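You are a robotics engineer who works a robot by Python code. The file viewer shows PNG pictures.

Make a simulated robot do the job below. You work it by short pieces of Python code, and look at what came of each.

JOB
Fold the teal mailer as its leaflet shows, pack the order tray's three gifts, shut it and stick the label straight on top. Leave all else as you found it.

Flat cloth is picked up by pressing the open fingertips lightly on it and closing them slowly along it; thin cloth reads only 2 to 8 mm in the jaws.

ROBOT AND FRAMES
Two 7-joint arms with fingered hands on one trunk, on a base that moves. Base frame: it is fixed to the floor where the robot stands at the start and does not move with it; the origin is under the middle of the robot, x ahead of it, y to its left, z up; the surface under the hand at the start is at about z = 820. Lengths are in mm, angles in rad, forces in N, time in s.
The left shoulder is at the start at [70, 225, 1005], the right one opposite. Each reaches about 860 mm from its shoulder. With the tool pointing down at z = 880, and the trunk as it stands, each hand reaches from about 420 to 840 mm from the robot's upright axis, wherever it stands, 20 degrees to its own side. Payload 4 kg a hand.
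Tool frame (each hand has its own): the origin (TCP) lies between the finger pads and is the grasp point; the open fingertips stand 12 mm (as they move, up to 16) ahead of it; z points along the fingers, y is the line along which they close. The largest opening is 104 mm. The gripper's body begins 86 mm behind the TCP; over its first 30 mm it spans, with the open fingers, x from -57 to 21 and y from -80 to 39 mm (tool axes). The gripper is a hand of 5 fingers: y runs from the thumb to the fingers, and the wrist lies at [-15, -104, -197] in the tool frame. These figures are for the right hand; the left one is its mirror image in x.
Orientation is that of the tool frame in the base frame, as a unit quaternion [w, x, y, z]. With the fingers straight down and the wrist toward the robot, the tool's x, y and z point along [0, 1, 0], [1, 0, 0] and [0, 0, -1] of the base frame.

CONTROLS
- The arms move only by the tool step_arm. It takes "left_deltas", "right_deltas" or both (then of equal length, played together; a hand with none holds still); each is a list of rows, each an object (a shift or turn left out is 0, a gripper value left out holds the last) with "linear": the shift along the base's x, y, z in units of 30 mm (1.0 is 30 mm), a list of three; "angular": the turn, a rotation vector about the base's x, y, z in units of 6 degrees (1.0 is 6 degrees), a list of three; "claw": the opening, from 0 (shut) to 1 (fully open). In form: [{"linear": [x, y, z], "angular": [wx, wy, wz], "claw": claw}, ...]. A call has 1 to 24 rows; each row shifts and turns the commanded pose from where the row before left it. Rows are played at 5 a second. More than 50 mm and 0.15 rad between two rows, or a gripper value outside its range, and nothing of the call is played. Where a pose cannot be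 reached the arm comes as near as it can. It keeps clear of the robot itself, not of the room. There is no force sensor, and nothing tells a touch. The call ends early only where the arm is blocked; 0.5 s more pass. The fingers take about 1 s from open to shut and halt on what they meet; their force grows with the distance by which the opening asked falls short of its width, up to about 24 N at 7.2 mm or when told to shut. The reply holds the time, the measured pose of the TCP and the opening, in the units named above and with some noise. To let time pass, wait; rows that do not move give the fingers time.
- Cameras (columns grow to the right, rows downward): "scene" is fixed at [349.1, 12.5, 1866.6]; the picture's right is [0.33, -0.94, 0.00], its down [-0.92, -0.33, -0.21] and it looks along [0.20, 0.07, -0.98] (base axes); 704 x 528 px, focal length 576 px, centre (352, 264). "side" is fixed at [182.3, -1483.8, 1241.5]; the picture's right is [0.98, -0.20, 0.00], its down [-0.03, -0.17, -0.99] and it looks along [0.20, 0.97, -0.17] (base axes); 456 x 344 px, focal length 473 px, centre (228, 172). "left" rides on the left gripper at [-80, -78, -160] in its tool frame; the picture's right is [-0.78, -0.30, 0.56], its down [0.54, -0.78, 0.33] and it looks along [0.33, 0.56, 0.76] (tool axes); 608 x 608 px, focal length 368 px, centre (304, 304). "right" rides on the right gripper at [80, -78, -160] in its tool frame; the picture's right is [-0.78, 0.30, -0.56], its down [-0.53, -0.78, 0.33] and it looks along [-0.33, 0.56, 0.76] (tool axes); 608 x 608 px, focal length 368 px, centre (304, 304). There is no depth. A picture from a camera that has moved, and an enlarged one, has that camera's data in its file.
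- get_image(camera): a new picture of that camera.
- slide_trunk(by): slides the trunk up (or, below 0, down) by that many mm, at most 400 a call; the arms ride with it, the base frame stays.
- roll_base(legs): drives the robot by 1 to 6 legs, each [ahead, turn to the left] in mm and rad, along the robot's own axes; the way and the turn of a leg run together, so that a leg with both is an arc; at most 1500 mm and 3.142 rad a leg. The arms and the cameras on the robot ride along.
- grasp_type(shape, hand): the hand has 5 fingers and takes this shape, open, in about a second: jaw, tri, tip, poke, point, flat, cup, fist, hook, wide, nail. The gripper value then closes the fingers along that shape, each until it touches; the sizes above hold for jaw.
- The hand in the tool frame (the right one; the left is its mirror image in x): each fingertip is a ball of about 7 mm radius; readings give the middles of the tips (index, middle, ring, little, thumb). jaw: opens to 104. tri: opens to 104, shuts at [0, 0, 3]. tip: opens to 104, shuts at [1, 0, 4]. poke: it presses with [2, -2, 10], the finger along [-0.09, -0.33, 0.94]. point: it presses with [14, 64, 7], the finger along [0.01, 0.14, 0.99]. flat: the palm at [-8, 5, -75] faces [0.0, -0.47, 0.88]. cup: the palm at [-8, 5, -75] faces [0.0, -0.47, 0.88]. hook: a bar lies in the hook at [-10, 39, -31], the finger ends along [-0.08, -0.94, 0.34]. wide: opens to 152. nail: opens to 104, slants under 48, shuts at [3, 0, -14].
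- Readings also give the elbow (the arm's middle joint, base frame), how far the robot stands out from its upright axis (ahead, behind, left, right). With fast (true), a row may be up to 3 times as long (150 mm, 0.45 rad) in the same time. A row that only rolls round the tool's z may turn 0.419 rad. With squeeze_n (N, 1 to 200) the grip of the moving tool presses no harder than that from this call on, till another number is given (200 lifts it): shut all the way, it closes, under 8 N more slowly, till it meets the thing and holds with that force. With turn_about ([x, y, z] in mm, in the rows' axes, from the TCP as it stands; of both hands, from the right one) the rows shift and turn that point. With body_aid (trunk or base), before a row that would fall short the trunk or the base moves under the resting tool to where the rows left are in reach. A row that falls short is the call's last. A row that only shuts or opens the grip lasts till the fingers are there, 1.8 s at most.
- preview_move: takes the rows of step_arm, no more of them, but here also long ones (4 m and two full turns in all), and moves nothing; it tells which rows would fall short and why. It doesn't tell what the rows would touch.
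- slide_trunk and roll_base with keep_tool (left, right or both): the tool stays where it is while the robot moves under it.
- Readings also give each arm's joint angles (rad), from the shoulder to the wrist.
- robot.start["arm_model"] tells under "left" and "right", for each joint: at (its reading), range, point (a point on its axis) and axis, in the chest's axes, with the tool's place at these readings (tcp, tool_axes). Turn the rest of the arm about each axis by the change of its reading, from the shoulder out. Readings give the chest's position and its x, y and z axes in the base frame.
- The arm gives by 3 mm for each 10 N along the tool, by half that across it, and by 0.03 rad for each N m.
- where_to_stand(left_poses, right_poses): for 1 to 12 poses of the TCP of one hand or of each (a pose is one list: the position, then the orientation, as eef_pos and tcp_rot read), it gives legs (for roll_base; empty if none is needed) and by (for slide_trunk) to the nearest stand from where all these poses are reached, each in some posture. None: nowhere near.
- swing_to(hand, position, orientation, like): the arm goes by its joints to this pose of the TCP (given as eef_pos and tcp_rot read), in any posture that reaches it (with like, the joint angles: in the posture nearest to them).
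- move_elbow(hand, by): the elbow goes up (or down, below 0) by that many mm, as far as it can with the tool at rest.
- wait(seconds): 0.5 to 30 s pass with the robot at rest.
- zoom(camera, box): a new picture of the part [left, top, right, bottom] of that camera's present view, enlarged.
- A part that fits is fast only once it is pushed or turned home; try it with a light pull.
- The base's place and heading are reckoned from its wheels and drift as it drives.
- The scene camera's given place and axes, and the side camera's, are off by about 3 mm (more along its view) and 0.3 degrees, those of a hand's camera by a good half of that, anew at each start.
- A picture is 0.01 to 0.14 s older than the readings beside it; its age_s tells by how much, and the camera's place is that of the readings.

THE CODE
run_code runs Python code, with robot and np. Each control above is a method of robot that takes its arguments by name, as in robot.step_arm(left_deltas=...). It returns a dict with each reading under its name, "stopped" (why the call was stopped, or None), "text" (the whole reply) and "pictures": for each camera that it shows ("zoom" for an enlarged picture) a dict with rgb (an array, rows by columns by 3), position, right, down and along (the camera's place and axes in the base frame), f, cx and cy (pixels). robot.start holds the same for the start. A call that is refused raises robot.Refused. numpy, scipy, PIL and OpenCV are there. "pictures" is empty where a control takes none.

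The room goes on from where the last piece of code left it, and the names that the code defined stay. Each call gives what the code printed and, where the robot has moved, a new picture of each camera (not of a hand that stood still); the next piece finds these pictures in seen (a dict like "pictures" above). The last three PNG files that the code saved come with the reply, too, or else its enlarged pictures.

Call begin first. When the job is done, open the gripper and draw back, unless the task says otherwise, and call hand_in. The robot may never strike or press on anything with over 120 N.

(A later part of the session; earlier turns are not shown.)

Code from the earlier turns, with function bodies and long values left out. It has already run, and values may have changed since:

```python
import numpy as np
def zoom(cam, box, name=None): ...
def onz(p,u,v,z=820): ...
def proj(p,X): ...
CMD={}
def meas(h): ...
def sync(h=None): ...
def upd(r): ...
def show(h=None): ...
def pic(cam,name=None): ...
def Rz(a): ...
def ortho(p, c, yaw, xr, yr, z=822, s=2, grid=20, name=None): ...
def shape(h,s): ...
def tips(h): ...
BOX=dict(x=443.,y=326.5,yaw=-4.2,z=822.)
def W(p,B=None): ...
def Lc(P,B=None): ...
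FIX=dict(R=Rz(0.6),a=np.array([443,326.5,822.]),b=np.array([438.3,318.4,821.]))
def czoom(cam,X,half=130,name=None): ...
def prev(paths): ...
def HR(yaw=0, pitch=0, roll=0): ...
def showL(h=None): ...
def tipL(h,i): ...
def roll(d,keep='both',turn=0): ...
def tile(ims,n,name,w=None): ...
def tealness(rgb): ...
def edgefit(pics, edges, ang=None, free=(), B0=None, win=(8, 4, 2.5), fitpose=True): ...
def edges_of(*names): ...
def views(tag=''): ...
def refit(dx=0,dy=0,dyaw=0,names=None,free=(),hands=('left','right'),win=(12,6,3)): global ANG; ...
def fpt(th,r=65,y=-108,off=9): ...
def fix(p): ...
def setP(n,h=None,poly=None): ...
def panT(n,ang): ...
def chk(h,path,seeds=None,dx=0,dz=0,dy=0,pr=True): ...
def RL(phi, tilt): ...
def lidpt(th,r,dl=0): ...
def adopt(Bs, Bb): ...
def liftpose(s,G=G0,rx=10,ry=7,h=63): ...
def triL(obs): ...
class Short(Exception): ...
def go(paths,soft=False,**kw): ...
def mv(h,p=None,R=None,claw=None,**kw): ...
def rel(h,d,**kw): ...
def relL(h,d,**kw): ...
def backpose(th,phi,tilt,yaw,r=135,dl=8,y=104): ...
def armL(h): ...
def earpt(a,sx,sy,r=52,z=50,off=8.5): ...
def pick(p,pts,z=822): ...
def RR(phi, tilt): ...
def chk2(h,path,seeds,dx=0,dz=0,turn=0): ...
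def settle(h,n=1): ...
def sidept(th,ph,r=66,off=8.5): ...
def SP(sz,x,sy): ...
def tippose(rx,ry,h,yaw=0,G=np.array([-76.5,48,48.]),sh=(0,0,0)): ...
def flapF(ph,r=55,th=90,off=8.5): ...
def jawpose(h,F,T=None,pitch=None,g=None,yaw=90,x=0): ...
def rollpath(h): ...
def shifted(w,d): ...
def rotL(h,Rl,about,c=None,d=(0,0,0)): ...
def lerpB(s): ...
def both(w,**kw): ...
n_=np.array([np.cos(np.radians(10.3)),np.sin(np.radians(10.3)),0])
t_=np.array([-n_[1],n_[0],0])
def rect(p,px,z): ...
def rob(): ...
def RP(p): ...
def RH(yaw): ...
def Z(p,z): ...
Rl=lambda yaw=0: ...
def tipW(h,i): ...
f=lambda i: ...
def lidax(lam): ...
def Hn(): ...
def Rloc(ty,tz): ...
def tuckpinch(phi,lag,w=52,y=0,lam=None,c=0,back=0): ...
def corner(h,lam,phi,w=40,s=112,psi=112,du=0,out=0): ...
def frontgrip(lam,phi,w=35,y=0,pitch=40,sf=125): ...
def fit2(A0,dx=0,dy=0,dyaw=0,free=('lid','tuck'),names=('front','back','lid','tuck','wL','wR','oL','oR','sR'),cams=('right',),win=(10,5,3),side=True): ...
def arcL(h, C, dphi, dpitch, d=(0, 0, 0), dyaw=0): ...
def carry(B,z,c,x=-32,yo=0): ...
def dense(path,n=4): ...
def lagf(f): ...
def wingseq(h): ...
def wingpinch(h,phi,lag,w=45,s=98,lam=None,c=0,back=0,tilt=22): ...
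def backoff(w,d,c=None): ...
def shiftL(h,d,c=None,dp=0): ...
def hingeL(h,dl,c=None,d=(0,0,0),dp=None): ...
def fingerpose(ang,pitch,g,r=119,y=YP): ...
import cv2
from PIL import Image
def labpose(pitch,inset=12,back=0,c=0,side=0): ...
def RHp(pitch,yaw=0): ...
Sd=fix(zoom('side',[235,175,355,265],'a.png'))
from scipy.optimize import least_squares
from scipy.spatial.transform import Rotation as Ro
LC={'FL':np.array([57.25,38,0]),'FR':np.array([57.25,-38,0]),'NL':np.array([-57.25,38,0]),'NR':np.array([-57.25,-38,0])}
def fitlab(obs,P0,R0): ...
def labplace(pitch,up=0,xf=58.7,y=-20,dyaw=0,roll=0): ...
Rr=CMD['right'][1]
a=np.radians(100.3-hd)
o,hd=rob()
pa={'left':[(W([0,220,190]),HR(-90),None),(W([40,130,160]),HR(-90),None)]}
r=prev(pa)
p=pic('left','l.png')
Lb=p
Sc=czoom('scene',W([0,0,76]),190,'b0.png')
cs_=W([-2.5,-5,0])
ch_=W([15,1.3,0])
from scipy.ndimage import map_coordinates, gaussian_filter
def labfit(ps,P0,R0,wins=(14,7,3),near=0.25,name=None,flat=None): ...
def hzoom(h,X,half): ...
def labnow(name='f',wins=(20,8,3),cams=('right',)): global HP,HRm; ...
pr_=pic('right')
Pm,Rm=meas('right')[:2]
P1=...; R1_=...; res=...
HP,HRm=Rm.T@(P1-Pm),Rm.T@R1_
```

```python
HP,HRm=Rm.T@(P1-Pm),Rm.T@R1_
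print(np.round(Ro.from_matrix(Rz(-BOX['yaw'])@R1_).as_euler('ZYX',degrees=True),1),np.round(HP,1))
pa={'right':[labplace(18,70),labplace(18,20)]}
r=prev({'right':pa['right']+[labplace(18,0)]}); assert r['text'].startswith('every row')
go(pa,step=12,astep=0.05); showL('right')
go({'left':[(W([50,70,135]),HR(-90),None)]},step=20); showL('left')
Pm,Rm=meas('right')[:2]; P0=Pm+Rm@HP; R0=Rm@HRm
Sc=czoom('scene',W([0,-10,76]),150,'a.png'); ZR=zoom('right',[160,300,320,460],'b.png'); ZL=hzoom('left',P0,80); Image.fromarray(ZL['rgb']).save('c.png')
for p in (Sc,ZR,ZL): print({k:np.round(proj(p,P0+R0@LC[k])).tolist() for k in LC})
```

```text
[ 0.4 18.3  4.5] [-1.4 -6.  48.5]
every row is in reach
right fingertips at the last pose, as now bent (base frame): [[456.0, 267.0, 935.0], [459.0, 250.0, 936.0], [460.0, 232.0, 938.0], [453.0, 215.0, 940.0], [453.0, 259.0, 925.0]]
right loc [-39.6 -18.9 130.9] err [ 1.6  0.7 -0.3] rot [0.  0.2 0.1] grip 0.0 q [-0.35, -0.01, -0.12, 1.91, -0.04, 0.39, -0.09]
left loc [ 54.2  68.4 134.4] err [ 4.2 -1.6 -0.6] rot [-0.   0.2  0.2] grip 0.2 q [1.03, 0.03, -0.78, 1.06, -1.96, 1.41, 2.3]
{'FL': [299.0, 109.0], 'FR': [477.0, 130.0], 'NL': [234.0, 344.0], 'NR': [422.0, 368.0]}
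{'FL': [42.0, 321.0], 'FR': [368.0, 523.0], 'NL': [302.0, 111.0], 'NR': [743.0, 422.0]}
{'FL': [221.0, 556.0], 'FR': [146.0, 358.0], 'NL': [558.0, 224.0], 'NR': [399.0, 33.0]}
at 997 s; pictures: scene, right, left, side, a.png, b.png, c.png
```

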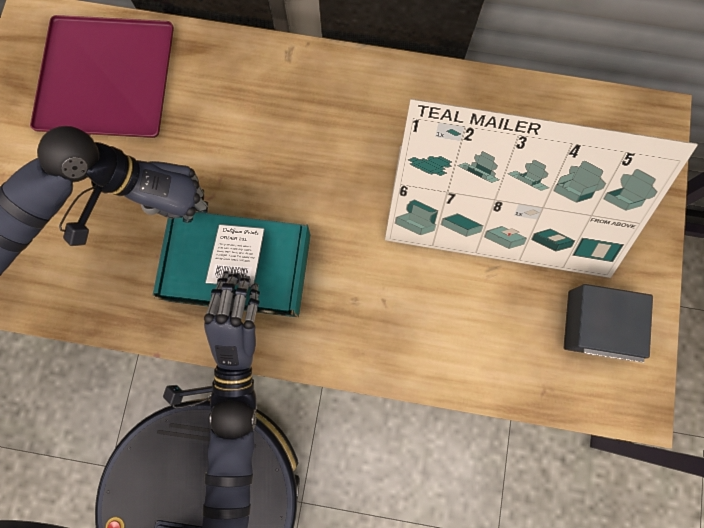

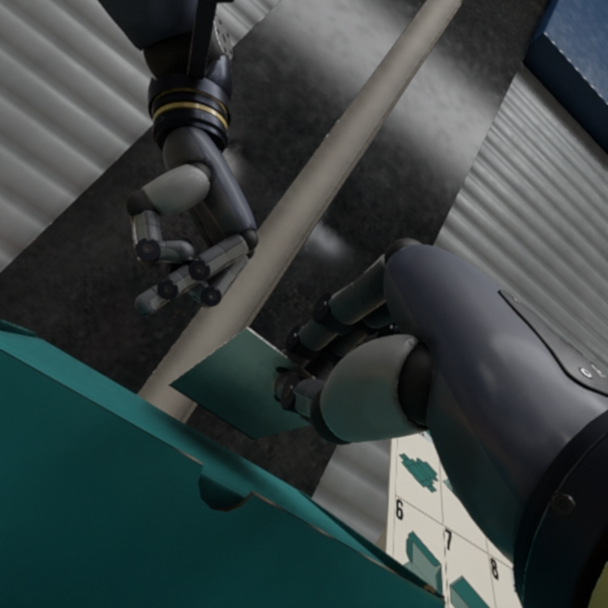

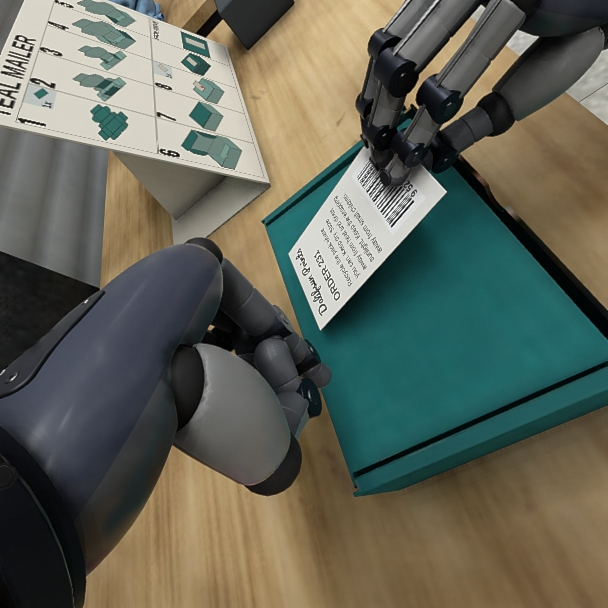

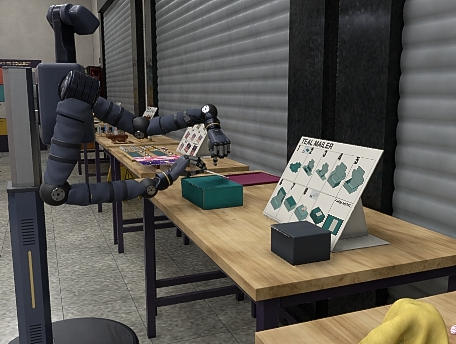

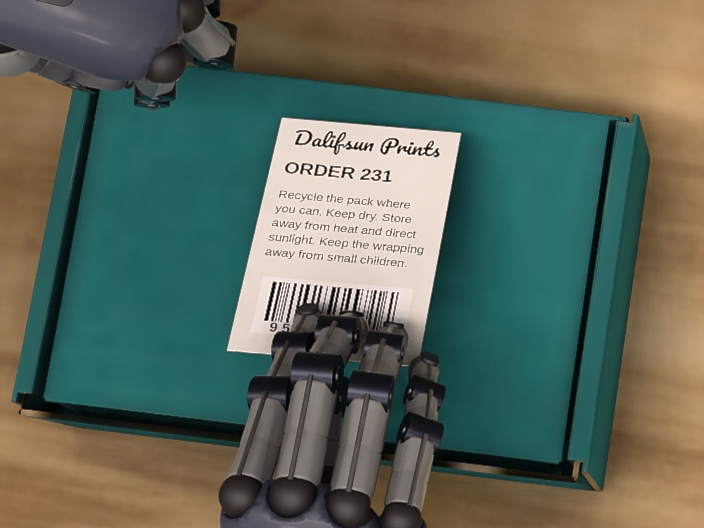

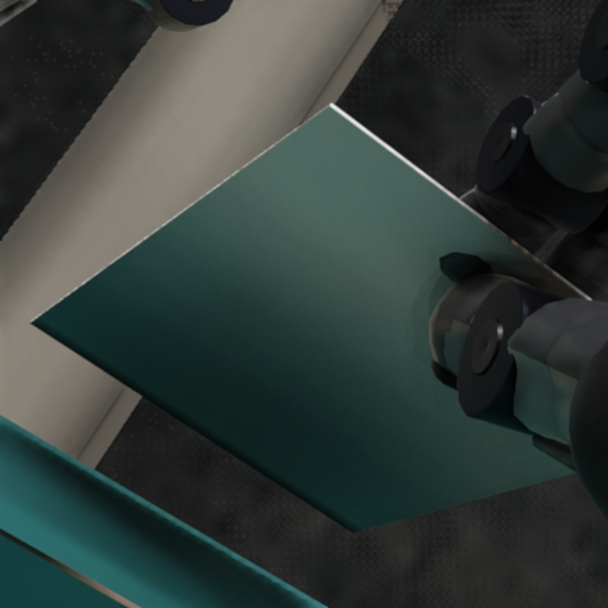

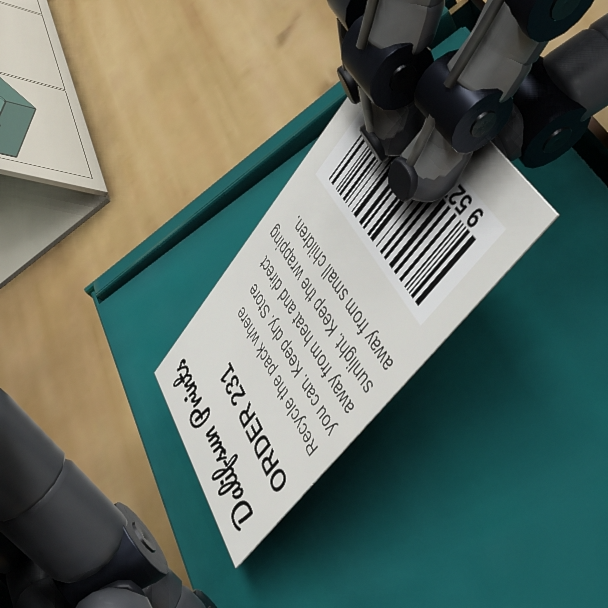

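```python
import inspect
print(LC)
Pm,Rm=meas('right')[:2]
P0=Pm+Rm@HP; R0=Rm@HRm
obs=[(Sc,'FL',(281,118),1),(Sc,'FR',(461,132),1),(Sc,'NL',(227,350),1),(ZR,'FL',(31,322),1),(ZR,'FR',(354,532),1),(ZR,'NL',(331,104),1),(ZL,'FL',(236,568),1),(ZL,'FR',(154,374),1),(ZL,'NL',(558,214),1)]
P,R,res=fitlab(obs,P0,R0)
print(np.round(res,1))
for k,v in LC.items(): print(k,np.round(Lc(P+R@np.array(v)),1),np.round(Lc(P0+R0@np.array(v)),1))
print(BOX)
```

```text
{'FL': array([57.2, 38. ,  0. ]), 'FR': array([ 57.2, -38. ,   0. ]), 'NL': array([-57.2,  38. ,   0. ]), 'NR': array([-57.2, -38. ,   0. ])}
[10.5 -2.8  9.1 -0.5  8.7 -1.9 -6.2 -3.8 -6.  -2.6 -5.4 -1.8  0.3 -6.5  0.8 -4.8  0.7 -6.8]
FL [57.2 22.  93.9] [60.1 18.9 95.1]
FR [ 59.9 -54.   92.1] [ 60.2 -57.1  95. ]
NL [-50.4  17.1 133. ] [-48.7  18.7 130.7]
NR [-47.6 -58.8 131.2] [-48.6 -57.3 130.7]
{'x': 486.7361174295425, 'y': 285.59556010846046, 'yaw': np.float64(13.03095309472062), 'z': 822.0}
at 997 s; pictures: none, as the robot has not moved
```

```python
HP,HRm=Rm.T@(P-Pm),Rm.T@R
Sc=czoom('scene',W([0,0,80]),110,'sc.png')
ZR=hzoom('right',W([20,-20,90]),110)
ZL=hzoom('left',W([20,-20,90]),110)
from PIL import Image
for n,p in (('sc.png',Sc),('zr.png',ZR),('zl.png',ZL)):
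    Image.fromarray(p['rgb']).save(n); print(p['rgb'].shape,p['f'])
```

```text
(528, 704, 3) 3158.2
(608, 608, 3) 689.6
(608, 608, 3) 735.0
at 997 s; pictures: sc.png, zr.png, zl.png
```

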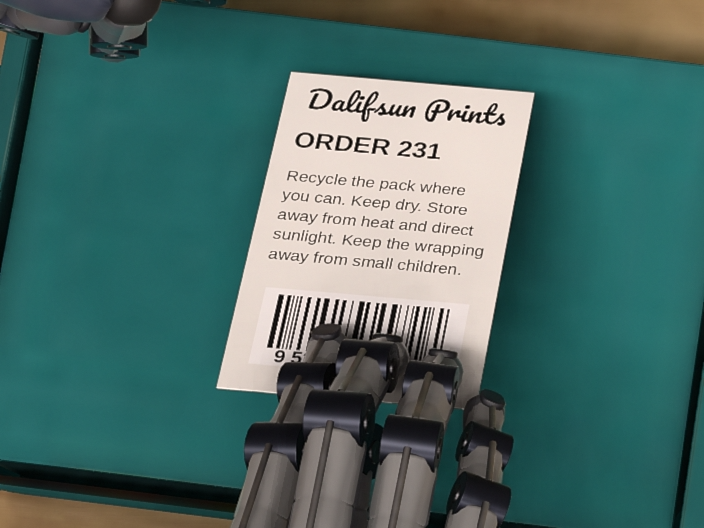

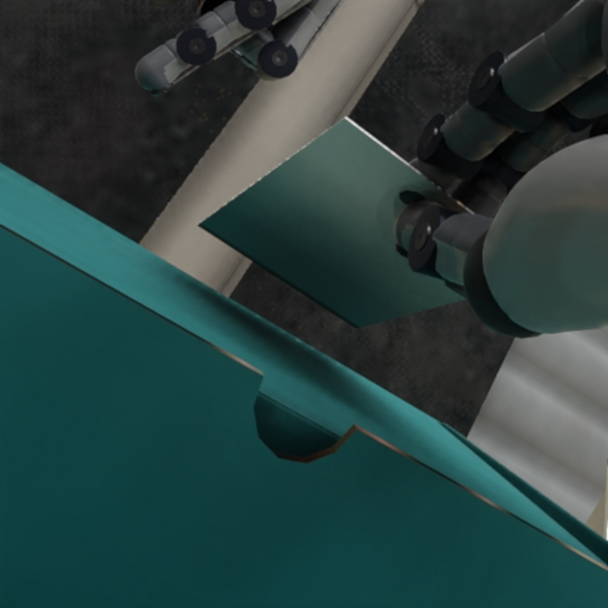

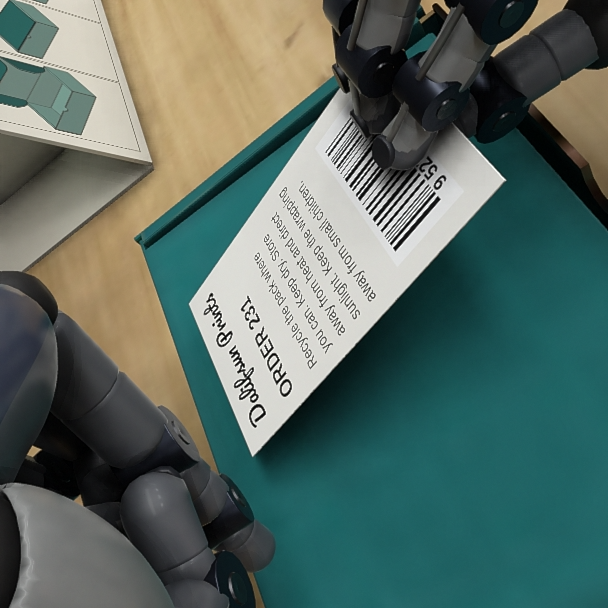

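```python
def L2(p,uv,z): return np.round(Lc(onz(p,uv[0],uv[1],822+z)),1)
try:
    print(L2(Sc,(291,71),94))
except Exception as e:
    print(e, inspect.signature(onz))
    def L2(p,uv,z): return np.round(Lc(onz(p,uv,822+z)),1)
for nm,uv,z in (('FL',(291,71),94),('FR',(534,93),92),('NL',(217,387),133),('back',(225,10),76),('back',(703,65),76),('left',(44,35),75),('left',(0,268),74),('right',(703,395),74),('right',(684,527),73),('front',(0,461),73),('front',(228,497),73)):
    print(nm,L2(Sc,uv,z))
S2=czoom('scene',W([0,0,76]),170,'sc2.png')
ortho(S2,np.array([BOX['x'],BOX['y']]),BOX['yaw'],(-110,110),(-150,150),z=822+75,s=3,grid=20,name='o.png')
```

```text
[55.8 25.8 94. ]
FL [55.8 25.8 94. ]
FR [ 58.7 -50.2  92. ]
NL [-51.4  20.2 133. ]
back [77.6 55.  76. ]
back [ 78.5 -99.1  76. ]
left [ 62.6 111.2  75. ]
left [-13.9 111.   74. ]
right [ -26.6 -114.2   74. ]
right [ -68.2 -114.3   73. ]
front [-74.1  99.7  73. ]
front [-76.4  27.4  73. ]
at 997 s; pictures: sc2.png, o.png
```

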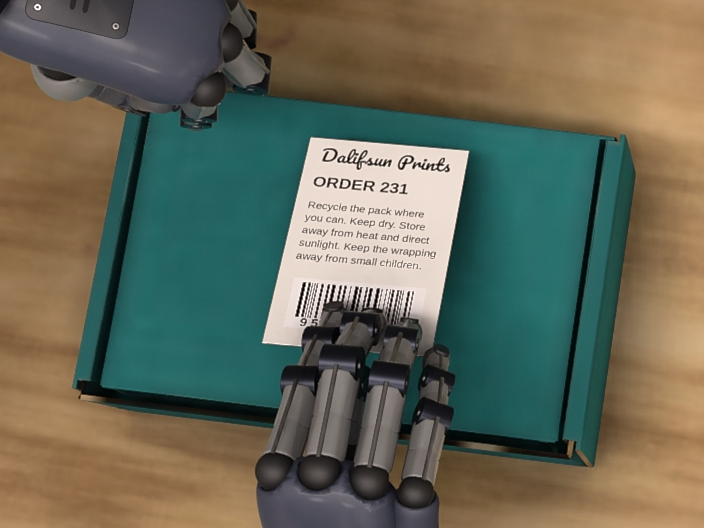

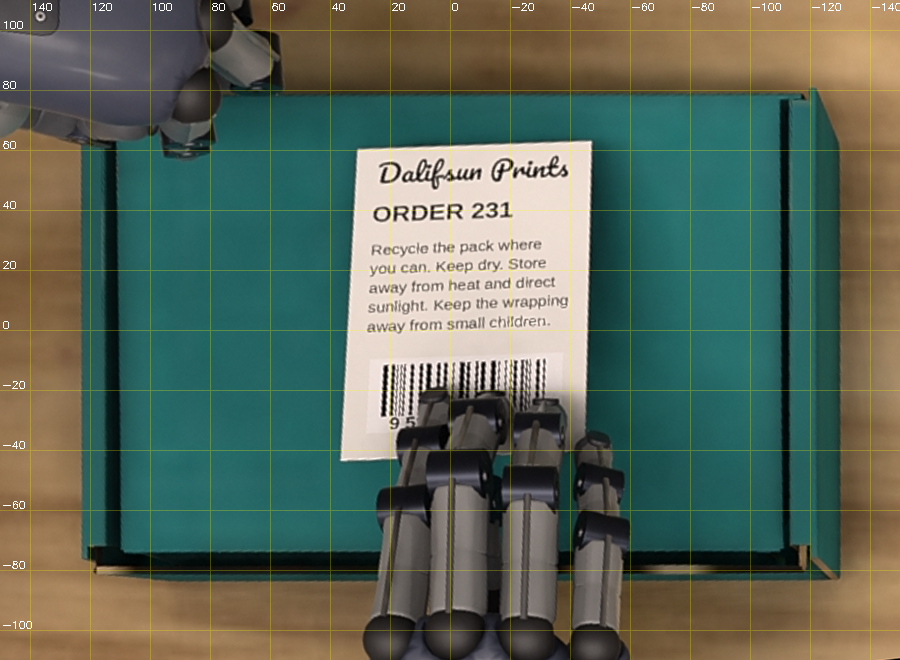

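```python
tgt=labplace(18,8,xf=60,y=-23.8)
print(np.round(Lc(tgt[0]),1), np.round(Lc(CMD['right'][0]),1))
path={'right':[(tgt[0],tgt[1],None)]}
r=prev(path); print(r['text'][:200])
if r['text'].startswith('every row'):
    go(path,step=4,astep=0.02)
    show()
Sc=czoom('scene',W([0,0,80]),110,'sc.png')
ZR=hzoom('right',W([20,-20,90]),80)
ZL=hzoom('left',W([20,-20,90]),90)
for n,p in (('sc.png',Sc),('zr.png',ZR),('zl.png',ZL)):
    Image.fromarray(p['rgb']).save(n)
Pm,Rm=meas('right')[:2]
P0=Pm+Rm@HP; R0=Rm@HRm
for k,v in LC.items():
    X=P0+R0@np.array(v); print(k,np.round(Lc(X),1),[np.round(proj(p,X)) for p in (Sc,ZR,ZL)])
```

```text
[-39.4 -22.3 118.1] [-41.2 -19.6 131.2]
every row is in reach
right fingertips at the last pose, as now bent (base frame): [[457.0, 264.0, 942.0], [460.0, 248.0, 943.0], [461.0, 230.0, 946.0], [453.0, 213.0, 948.0], [455.0, 257.0, 931.0]]
every row is in reach
right fingertips at the last pose, as now bent (base frame): [[457.0, 264.0, 942.0], [460.0, 248.0, 943.0], [461.0, 230.0, 946.0], [453.0, 213.0, 948.0], [455.0, 257.0, 931.0]]
left pos [524.4 364.7 956.4] err [ 4.7 -0.4 -0.6] roterr(deg) [-0.   0.2  0.3] grip 0.2 poke t 998.3
right pos [454.  255.8 940.4] err [0.7 0.8 0.3] roterr(deg) [ 0.1  0.3 -0. ] grip 0.0 jaw t 998.3
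FL [60.7 14.9 83.5] [array([335.,  69.]), array([149., 246.]), array([244., 481.])]
FR [ 60.7 -61.1  83.3] [array([574.,  99.]), array([366., 388.]), array([172., 298.])]
NL [-48.   14.8 119.3] [array([249., 386.]), array([351., 101.]), array([553., 180.])]
NR [-48.1 -61.2 119.1] [array([501., 418.]), array([636., 318.]), array([408.,   2.])]
at 998 s; pictures: scene, right, side, sc.png, zr.png, zl.png
```

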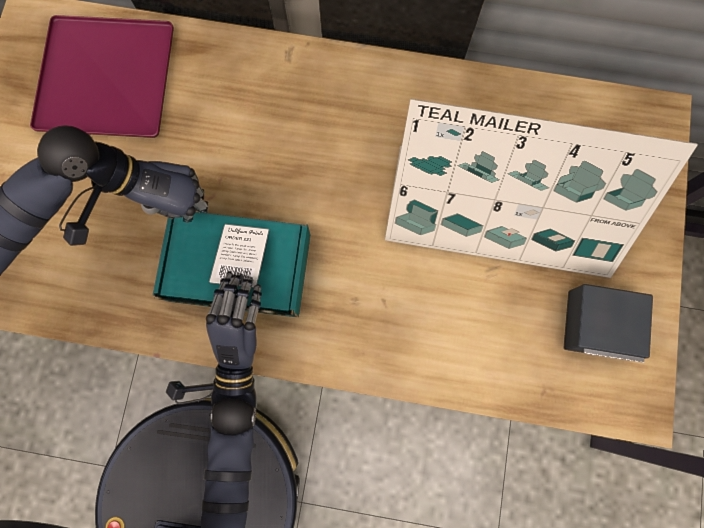

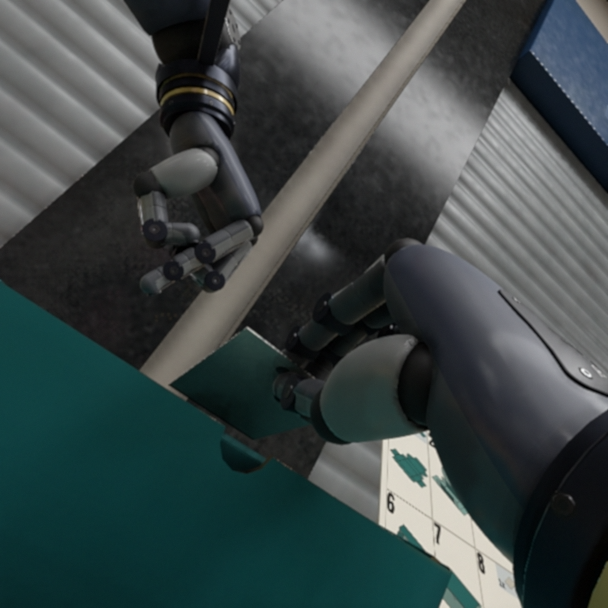

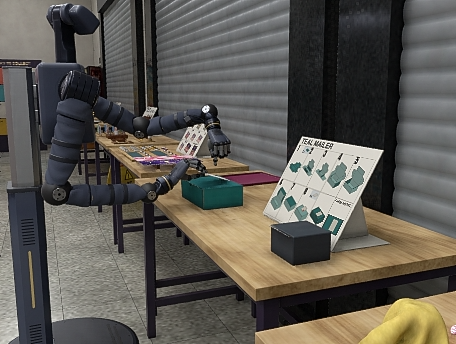

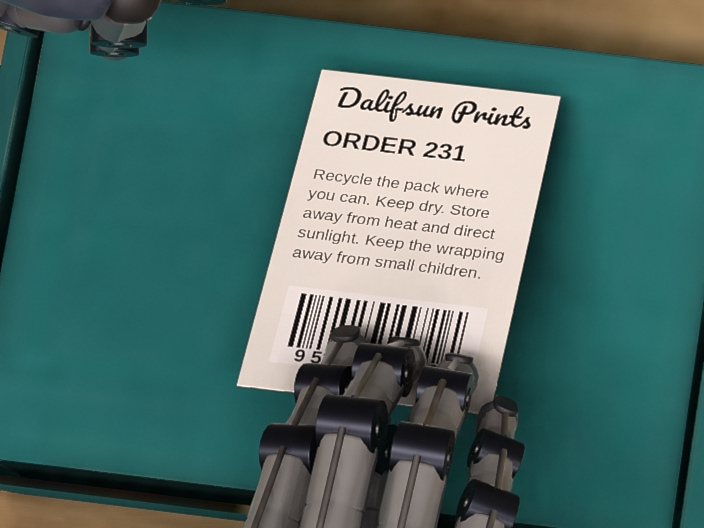

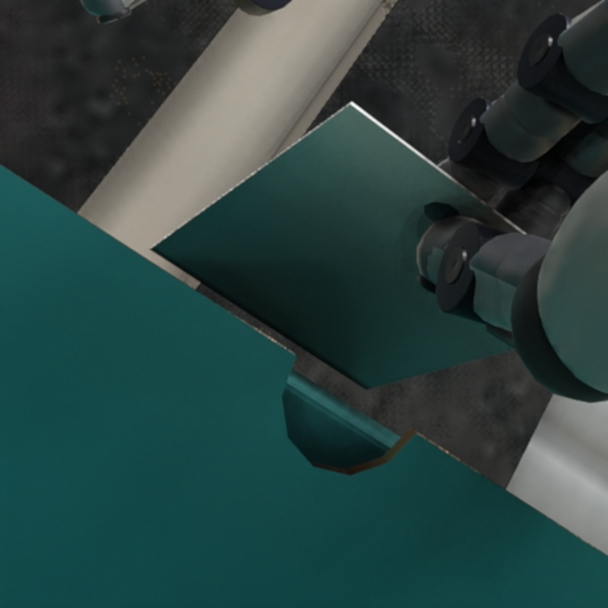

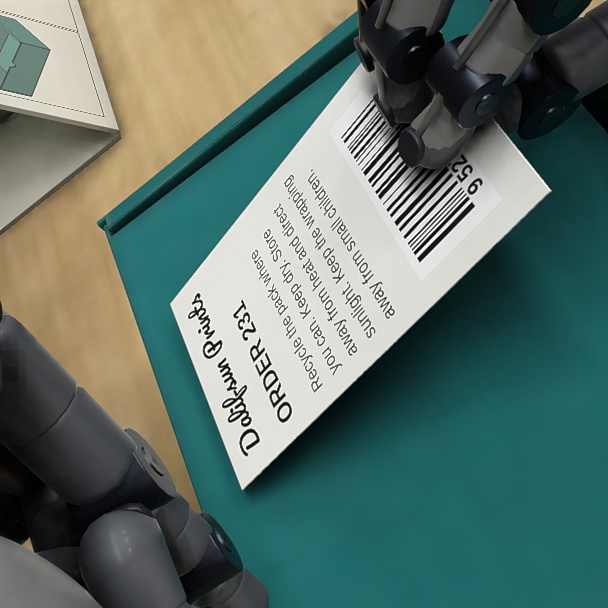

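```python
obs=[(Sc,'FL',(322,69),1),(Sc,'FR',(560,96),1),(Sc,'NL',(237,385),1),(ZR,'FL',(151,249),1),(ZR,'FR',(369,389),1),(ZR,'NL',(352,101),1),(ZL,'FL',(243,490),1),(ZL,'FR',(170,303),1),(ZL,'NL',(551,190),1)]
P,R,res=fitlab(obs,P0,R0)
print(np.round(res,1))
C={}
for k,v in LC.items(): C[k]=Lc(P+R@np.array(v)); print(k,np.round(C[k],1))
for k,uv in (('FL',(322,69)),('FR',(560,96)),('NL',(237,385))): print(k,'scene',L2(Sc,uv,C[k][2]))
z=robot.zoom(camera='scene',box=[520,195,650,285])['pictures']['zoom']
Image.fromarray(z['rgb']).save('leaf.png')
```

```text
[ 8.9 -1.2  9.  -0.2  7.5 -0.8 -6.8 -5.8 -7.4 -4.5 -6.3 -4.4  1.1 -4.2  1.2 -1.3  3.1 -5.4]
FL [61.1 16.4 83.5]
FR [ 61.3 -59.6  83.6]
NL [-47.6  16.1 119.5]
NR [-47.4 -59.9 119.6]
FL scene [60.3 19.  83.5]
FR scene [ 60.9 -56.9  83.6]
NL scene [-48.1  18.2 119.5]
at 998 s; pictures: leaf.png
```

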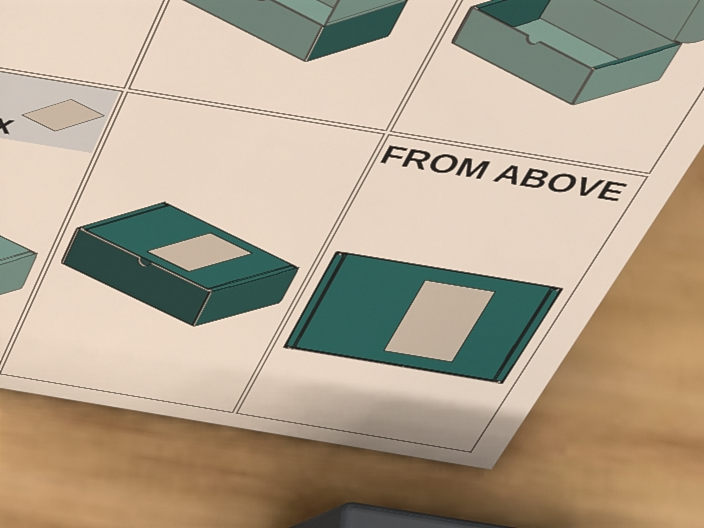

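```python
HP,HRm=Rm.T@(P-Pm),Rm.T@R
Rb=Rz(-BOX['yaw'])
print(np.round(Rb@Rm,2))
print(np.round(tipL('right'),1))
print(np.round(tipL('left'),1))
Sd=czoom('side',W([-40,-20,100]),150,'sd.png')
Image.fromarray(Sd['rgb']).resize((912,688)).save('sd.png')
```

```text
[[-0.   0.2  1. ]
 [ 1.   0.1 -0. ]
 [-0.1  1.  -0.2]]
Traceback (most recent call last):
  File "code206", line 4, in <module>
    print(np.round(tipL('right'),1))
                   ~~~~^^^^^^^^^
TypeError: tipL() missing 1 required positional argument: 'i'
at 998 s; pictures: none, as the robot has not moved
```

```python
print(np.round(Rb@Rm,3).tolist())
for h in ('right','left'):
    print(h,[np.round(tipL(h,i),1).tolist() for i in range(5)])
Sd=czoom('side',W([-40,-20,100]),150,'sd.png')
Image.fromarray(Sd['rgb']).resize((912,688)).save('sd.png')
```

```text
[[-0.015, 0.228, 0.974], [0.995, 0.097, -0.007], [-0.096, 0.969, -0.228]]
right [[-33.1, -15.3, 122.0], [-34.3, -30.7, 122.6], [-38.6, -48.3, 124.5], [-49.5, -63.1, 126.3], [-37.8, -21.7, 110.7]]
left [[53.0, 68.7, 131.7], [63.7, 72.4, 181.7], [79.9, 76.4, 189.6], [91.6, 77.1, 196.8], [48.6, 71.5, 175.6]]
at 998 s; pictures: sd.png
```

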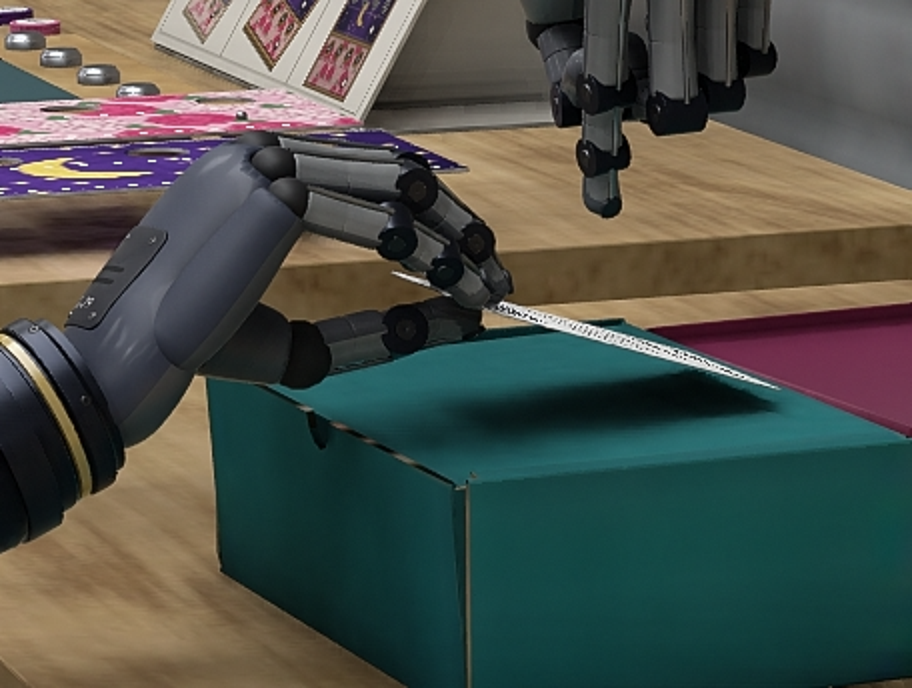

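```python
sync('left')
tgt=labplace(18,0.5,xf=58.4,y=-23.3,dyaw=-0.1)
Lp,LR=CMD['left']
pl=[(W([54,-21,115]),LR,None)]
r=prev({'left':pl}); print(r['text'][:200])
ok=r['text'].startswith('every row')
if ok:
    go({'left':pl},step=25,astep=0.1)
    go({'right':[(tgt[0],tgt[1],None)]},step=3,astep=0.02)
    show()
    print([np.round(tipL('left',i),1).tolist() for i in range(1)])
Sc=czoom('scene',W([0,0,80]),110,'sc.png')
Sd=czoom('side',W([10,-20,90]),110,'sd.png')
ZL=hzoom('left',W([30,-20,80]),80)
for n,p in (('sc.png',Sc),('zl.png',ZL)):
    Image.fromarray(p['rgb']).save(n)
Image.fromarray(Sd['rgb']).resize((912,688)).save('sd.png')
Pm,Rm=meas('right')[:2]
P0=Pm+Rm@HP; R0=Rm@HRm
for k,v in LC.items():
    X=P0+R0@np.array(v); print(k,np.round(Lc(X),1),[np.round(proj(p,X)) for p in (Sc,ZL)])
```

```text
every row is in reach
left fingertips at the last pose, as now bent (base frame): [[541.0, 276.0, 934.0], [551.0, 283.0, 984.0], [566.0, 289.0, 992.0], [577.0, 293.0, 999.0], [536.0, 278.0, 978.0]]
every row is in reach
left fingertips at the last pose, as now bent (base frame): [[541.0, 276.0, 934.0], [551.0, 283.0, 984.0], [566.0, 289.0, 992.0], [577.0, 293.0, 999.0], [536.0, 278.0, 978.0]]
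left pos [542.7 276.6 937.8] err [-1.4 -0.7  0.8] roterr(deg) [-0.   0.  -0.1] grip 0.2 poke t 1000.7
right pos [451.4 256.1 931.2] err [ 0.   2.2 -1.1] roterr(deg) [-0.1  0.  -0.1] grip 0.0 jaw t 1000.7
[[51.0, -21.3, 113.1]]
FL [59.  16.6 74.8] [array([335.,  81.]), array([274., 496.])]
FR [ 58.8 -59.4  74.9] [array([571., 111.]), array([175., 238.])]
NL [-49.8  17.  110.2] [array([248., 396.]), array([725., 241.])]
NR [-50.1 -59.  110.4] [array([497., 428.]), array([488., -50.])]
at 1001 s; pictures: scene, right, left, side, sc.png, zl.png, sd.png
```

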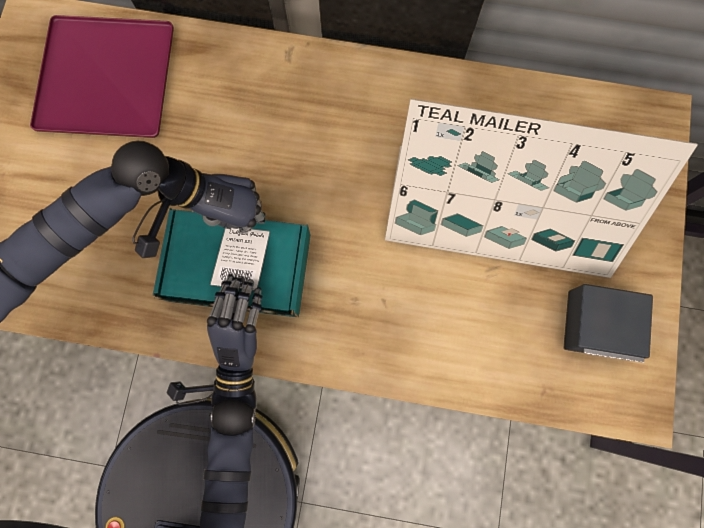

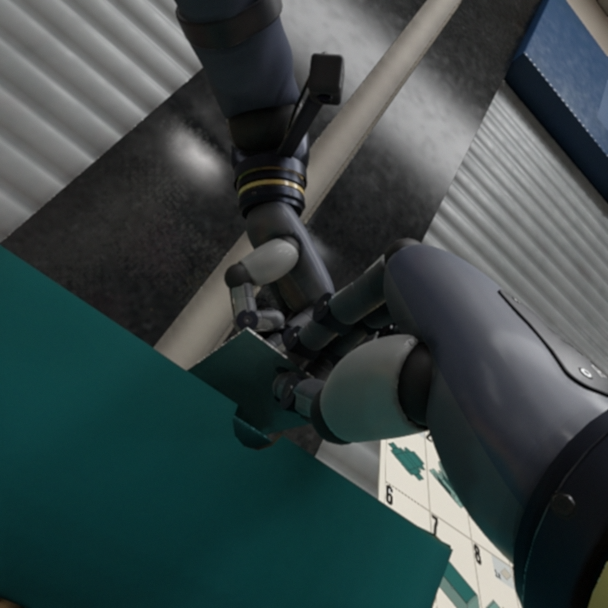

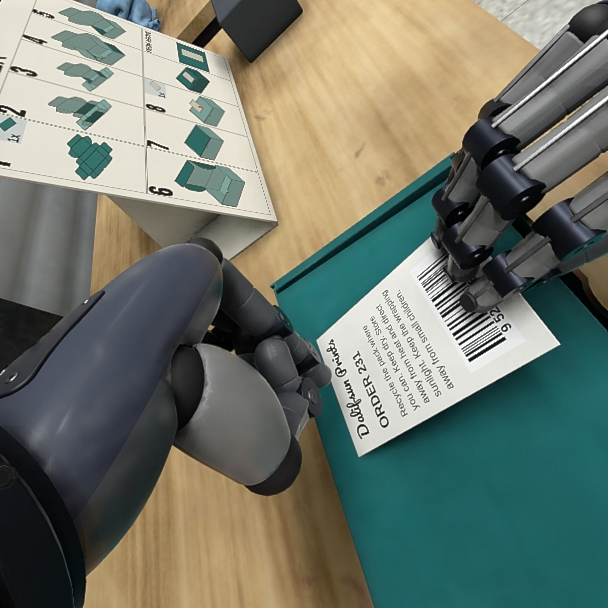

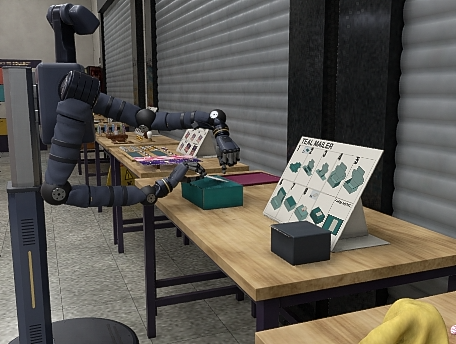

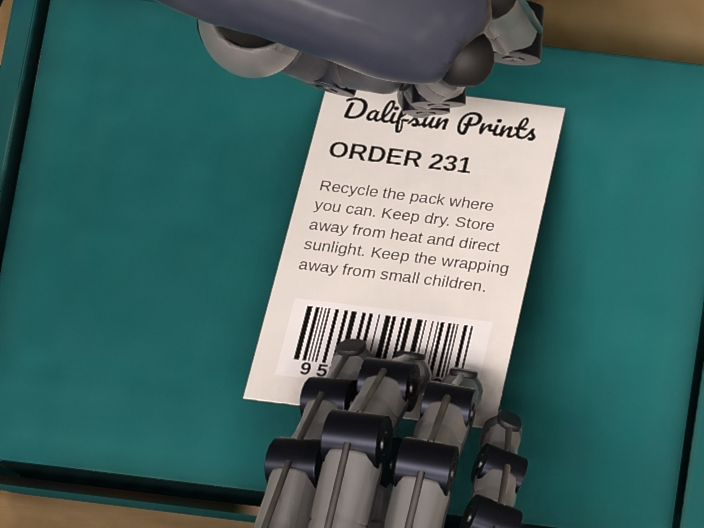

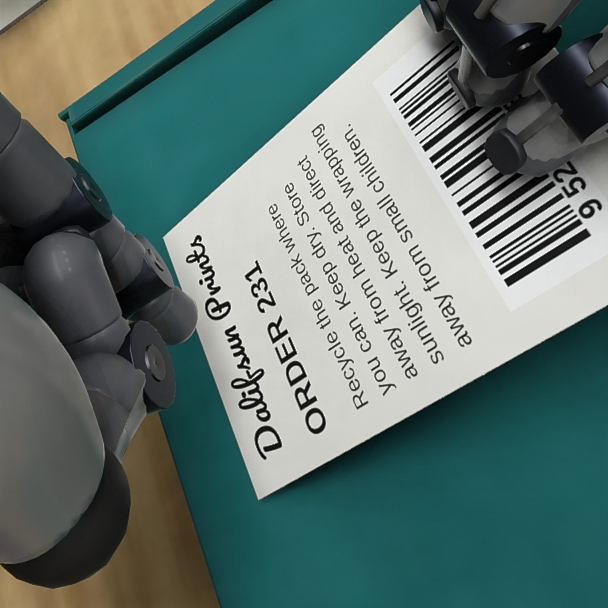

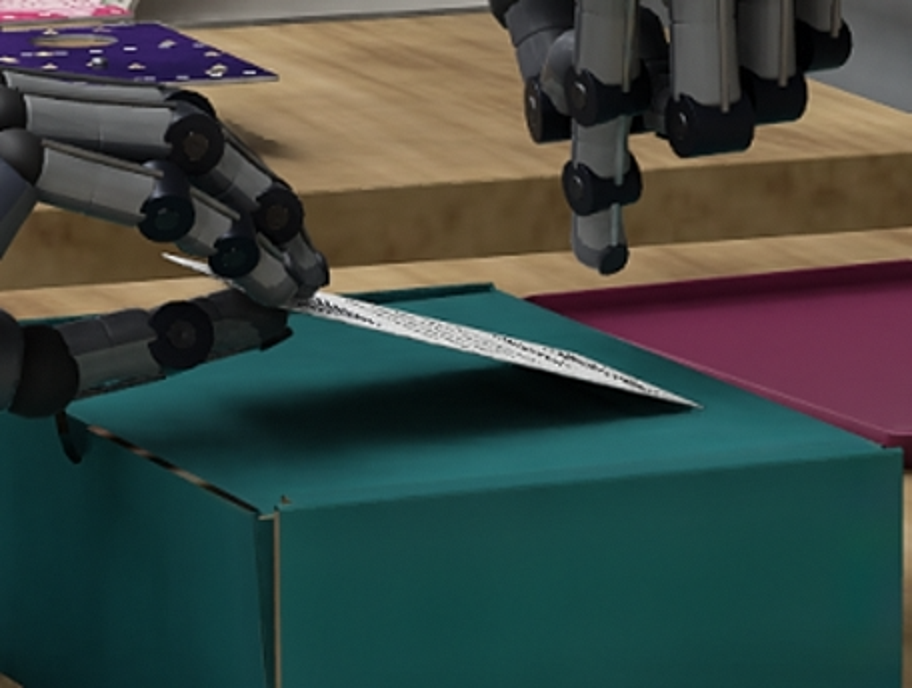

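```python
print('FR',L2(Sc,(565,107),76),'NL',L2(Sc,(244,398),110.5),'leftedge',L2(Sc,(324,92),77.5),'rightedge',L2(Sc,(500,410),109))
for nm,uv in (('FL',(259,499)),('FR',(163,237)),('back',(219,607)),('back',(163,420)),('backR',(75,140))):
    print(nm,L2(ZL,uv,76))
for nm,uv,z in (('back',(545,48),76),('back',(703,65),76),('left',(44,35),75),('left',(0,268),74)):
    print(nm,L2(Sc,uv,z))
print(np.round(Lc(meas('right')[0]),1),np.round(Lc(CMD['right'][0]),1))
```

```text
FR [ 59.4 -57.6  76. ] NL [-50.5  17.8 110.5] leftedge [54.4 18.7 77.5] rightedge [-44.3 -58.7 109. ]
FL [62.6 15.8 76. ]
FR [ 62.  -61.2  76. ]
back [82.5 34.  76. ]
back [ 81.2 -12.7  76. ]
backR [  79.9 -111.2   76. ]
back [ 77.9 -48.3  76. ]
back [ 78.5 -99.1  76. ]
left [ 62.6 111.2  75. ]
left [-13.9 111.   74. ]
[-41.1 -20.8 109.2] [-41.6 -22.9 110.3]
at 1001 s; pictures: none, as the robot has not moved
```

```python
Lp,LR=CMD['left']
print(np.round(Lc(Lp),1))
pl=[(W([58.5,-21.5,102]),LR,None),(W([58.5,-21.5,91]),LR,None)]
go({'left':pl},step=6,astep=0.1)
show()
print(np.round(tipL('left',0),1))
Sd=czoom('side',W([40,-20,90]),70,'sd.png')
ZL=hzoom('left',W([50,-20,80]),55)
Image.fromarray(ZL['rgb']).save('zl.png')
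Image.fromarray(Sd['rgb']).resize((912,688)).save('sd.png')
```

```text
[ 54. -21. 115.]
left pos [546.9 275.7 913.3] err [-1.7 -2.1  0.3] roterr(deg) [ 0.  -0.1 -0.1] grip 0.2 poke t 1001.9
right pos [451.4 256.  931.4] err [ 0.   2.1 -0.9] roterr(deg) [-0.  -0.1 -0.1] grip 0.0 jaw t 1001.9
[ 55.  -21.6  88.8]
at 1002 s; pictures: scene, left, side, zl.png, sd.png
```

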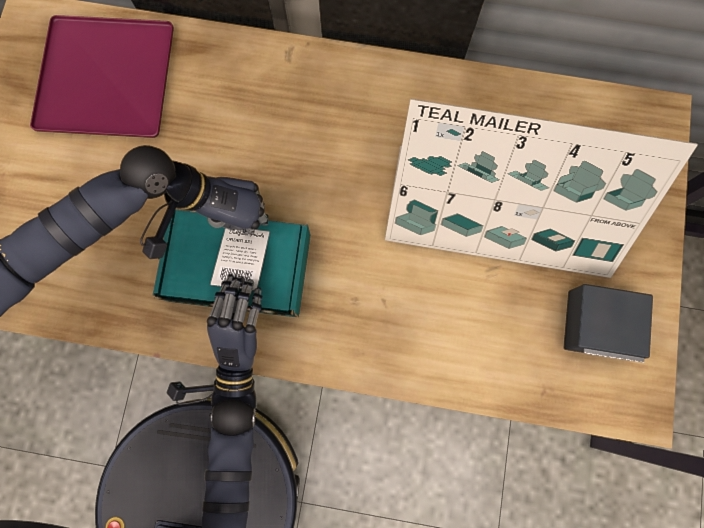

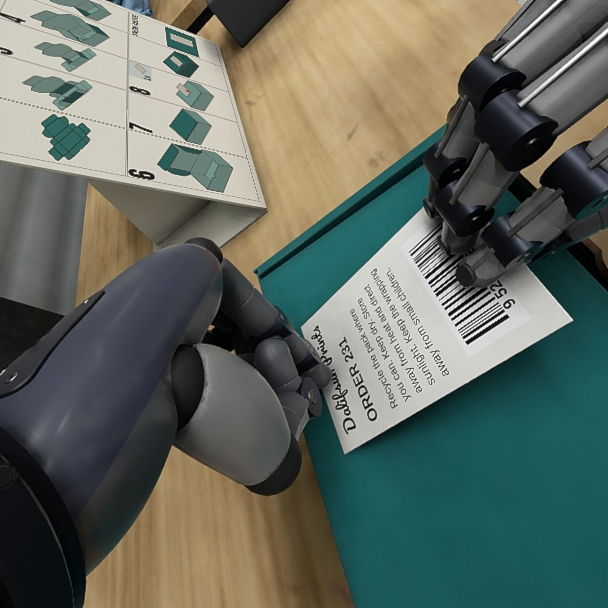

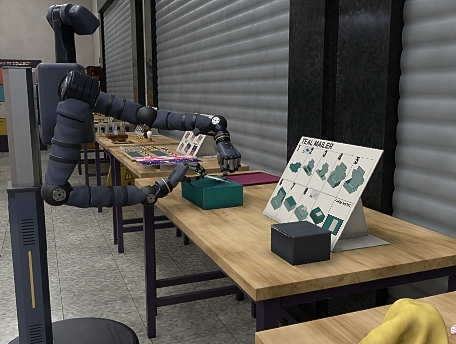

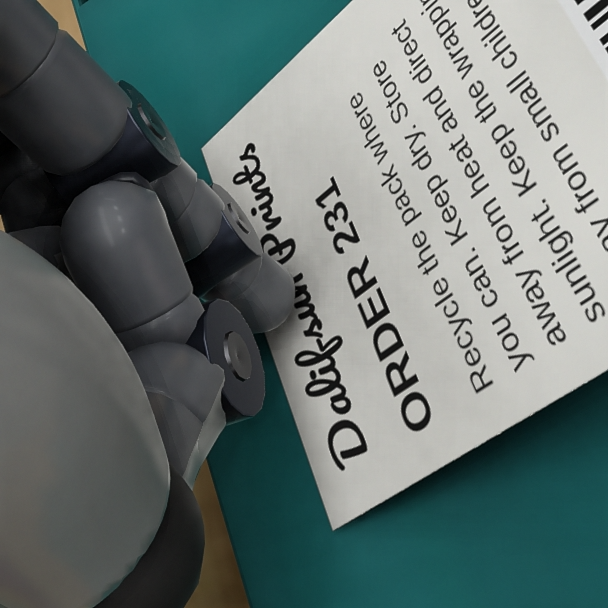

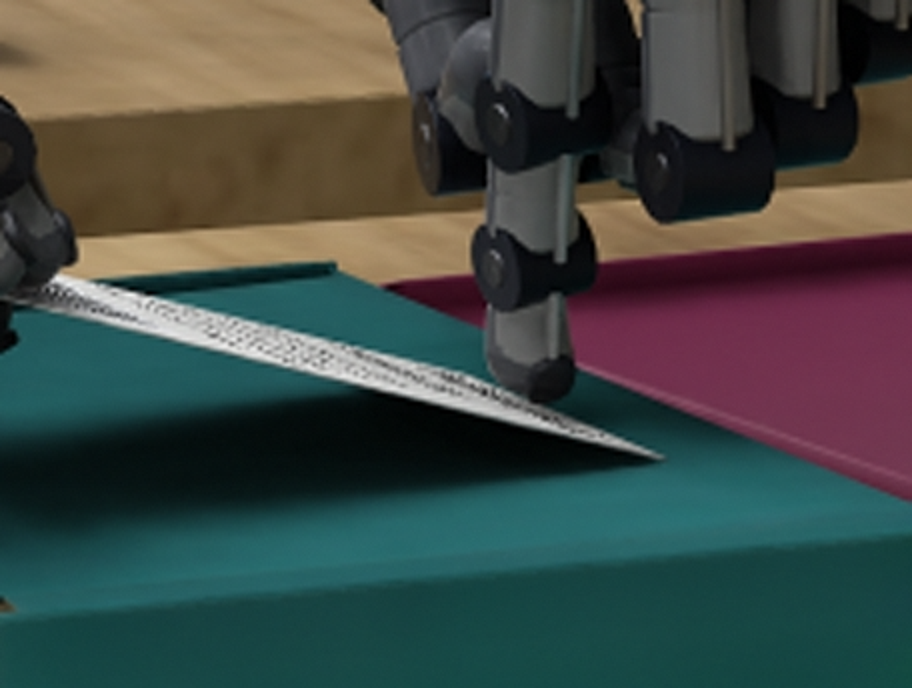

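```python
go({'left':[(W([60.5,-21.5,90]),LR,None)]},step=6,astep=0.1)
for z in (88,86.5,85.2):
    go({'left':[(W([60.5,-21.5,z]),LR,None)]},step=6,astep=0.1)
    print(z,np.round(Lc(meas('left')[0]),1),np.round(tipL('left',0),1),np.round(Lc(meas('right')[0]),1))
Sc=czoom('scene',W([0,0,80]),110,'sc.png')
Sd=czoom('side',W([40,-20,90]),70,'sd.png')
ZL=hzoom('left',W([50,-20,80]),55)
Image.fromarray(ZL['rgb']).save('zl.png')
Image.fromarray(Sd['rgb']).resize((912,688)).save('sd.png')
```

```text
88 [ 58.7 -23.9  90.7] [ 57.3 -22.4  88.2] [-41.3 -20.6 109.2]
86.5 [ 59.6 -21.4  89.2] [ 58.2 -19.8  86.7] [-41.4 -20.6 109.4]
85.2 [ 59.5 -21.4  89.5] [ 58.1 -19.8  87. ] [-41.5 -20.4 109.5]
at 1004 s; pictures: scene, side, sc.png, zl.png, sd.png
```

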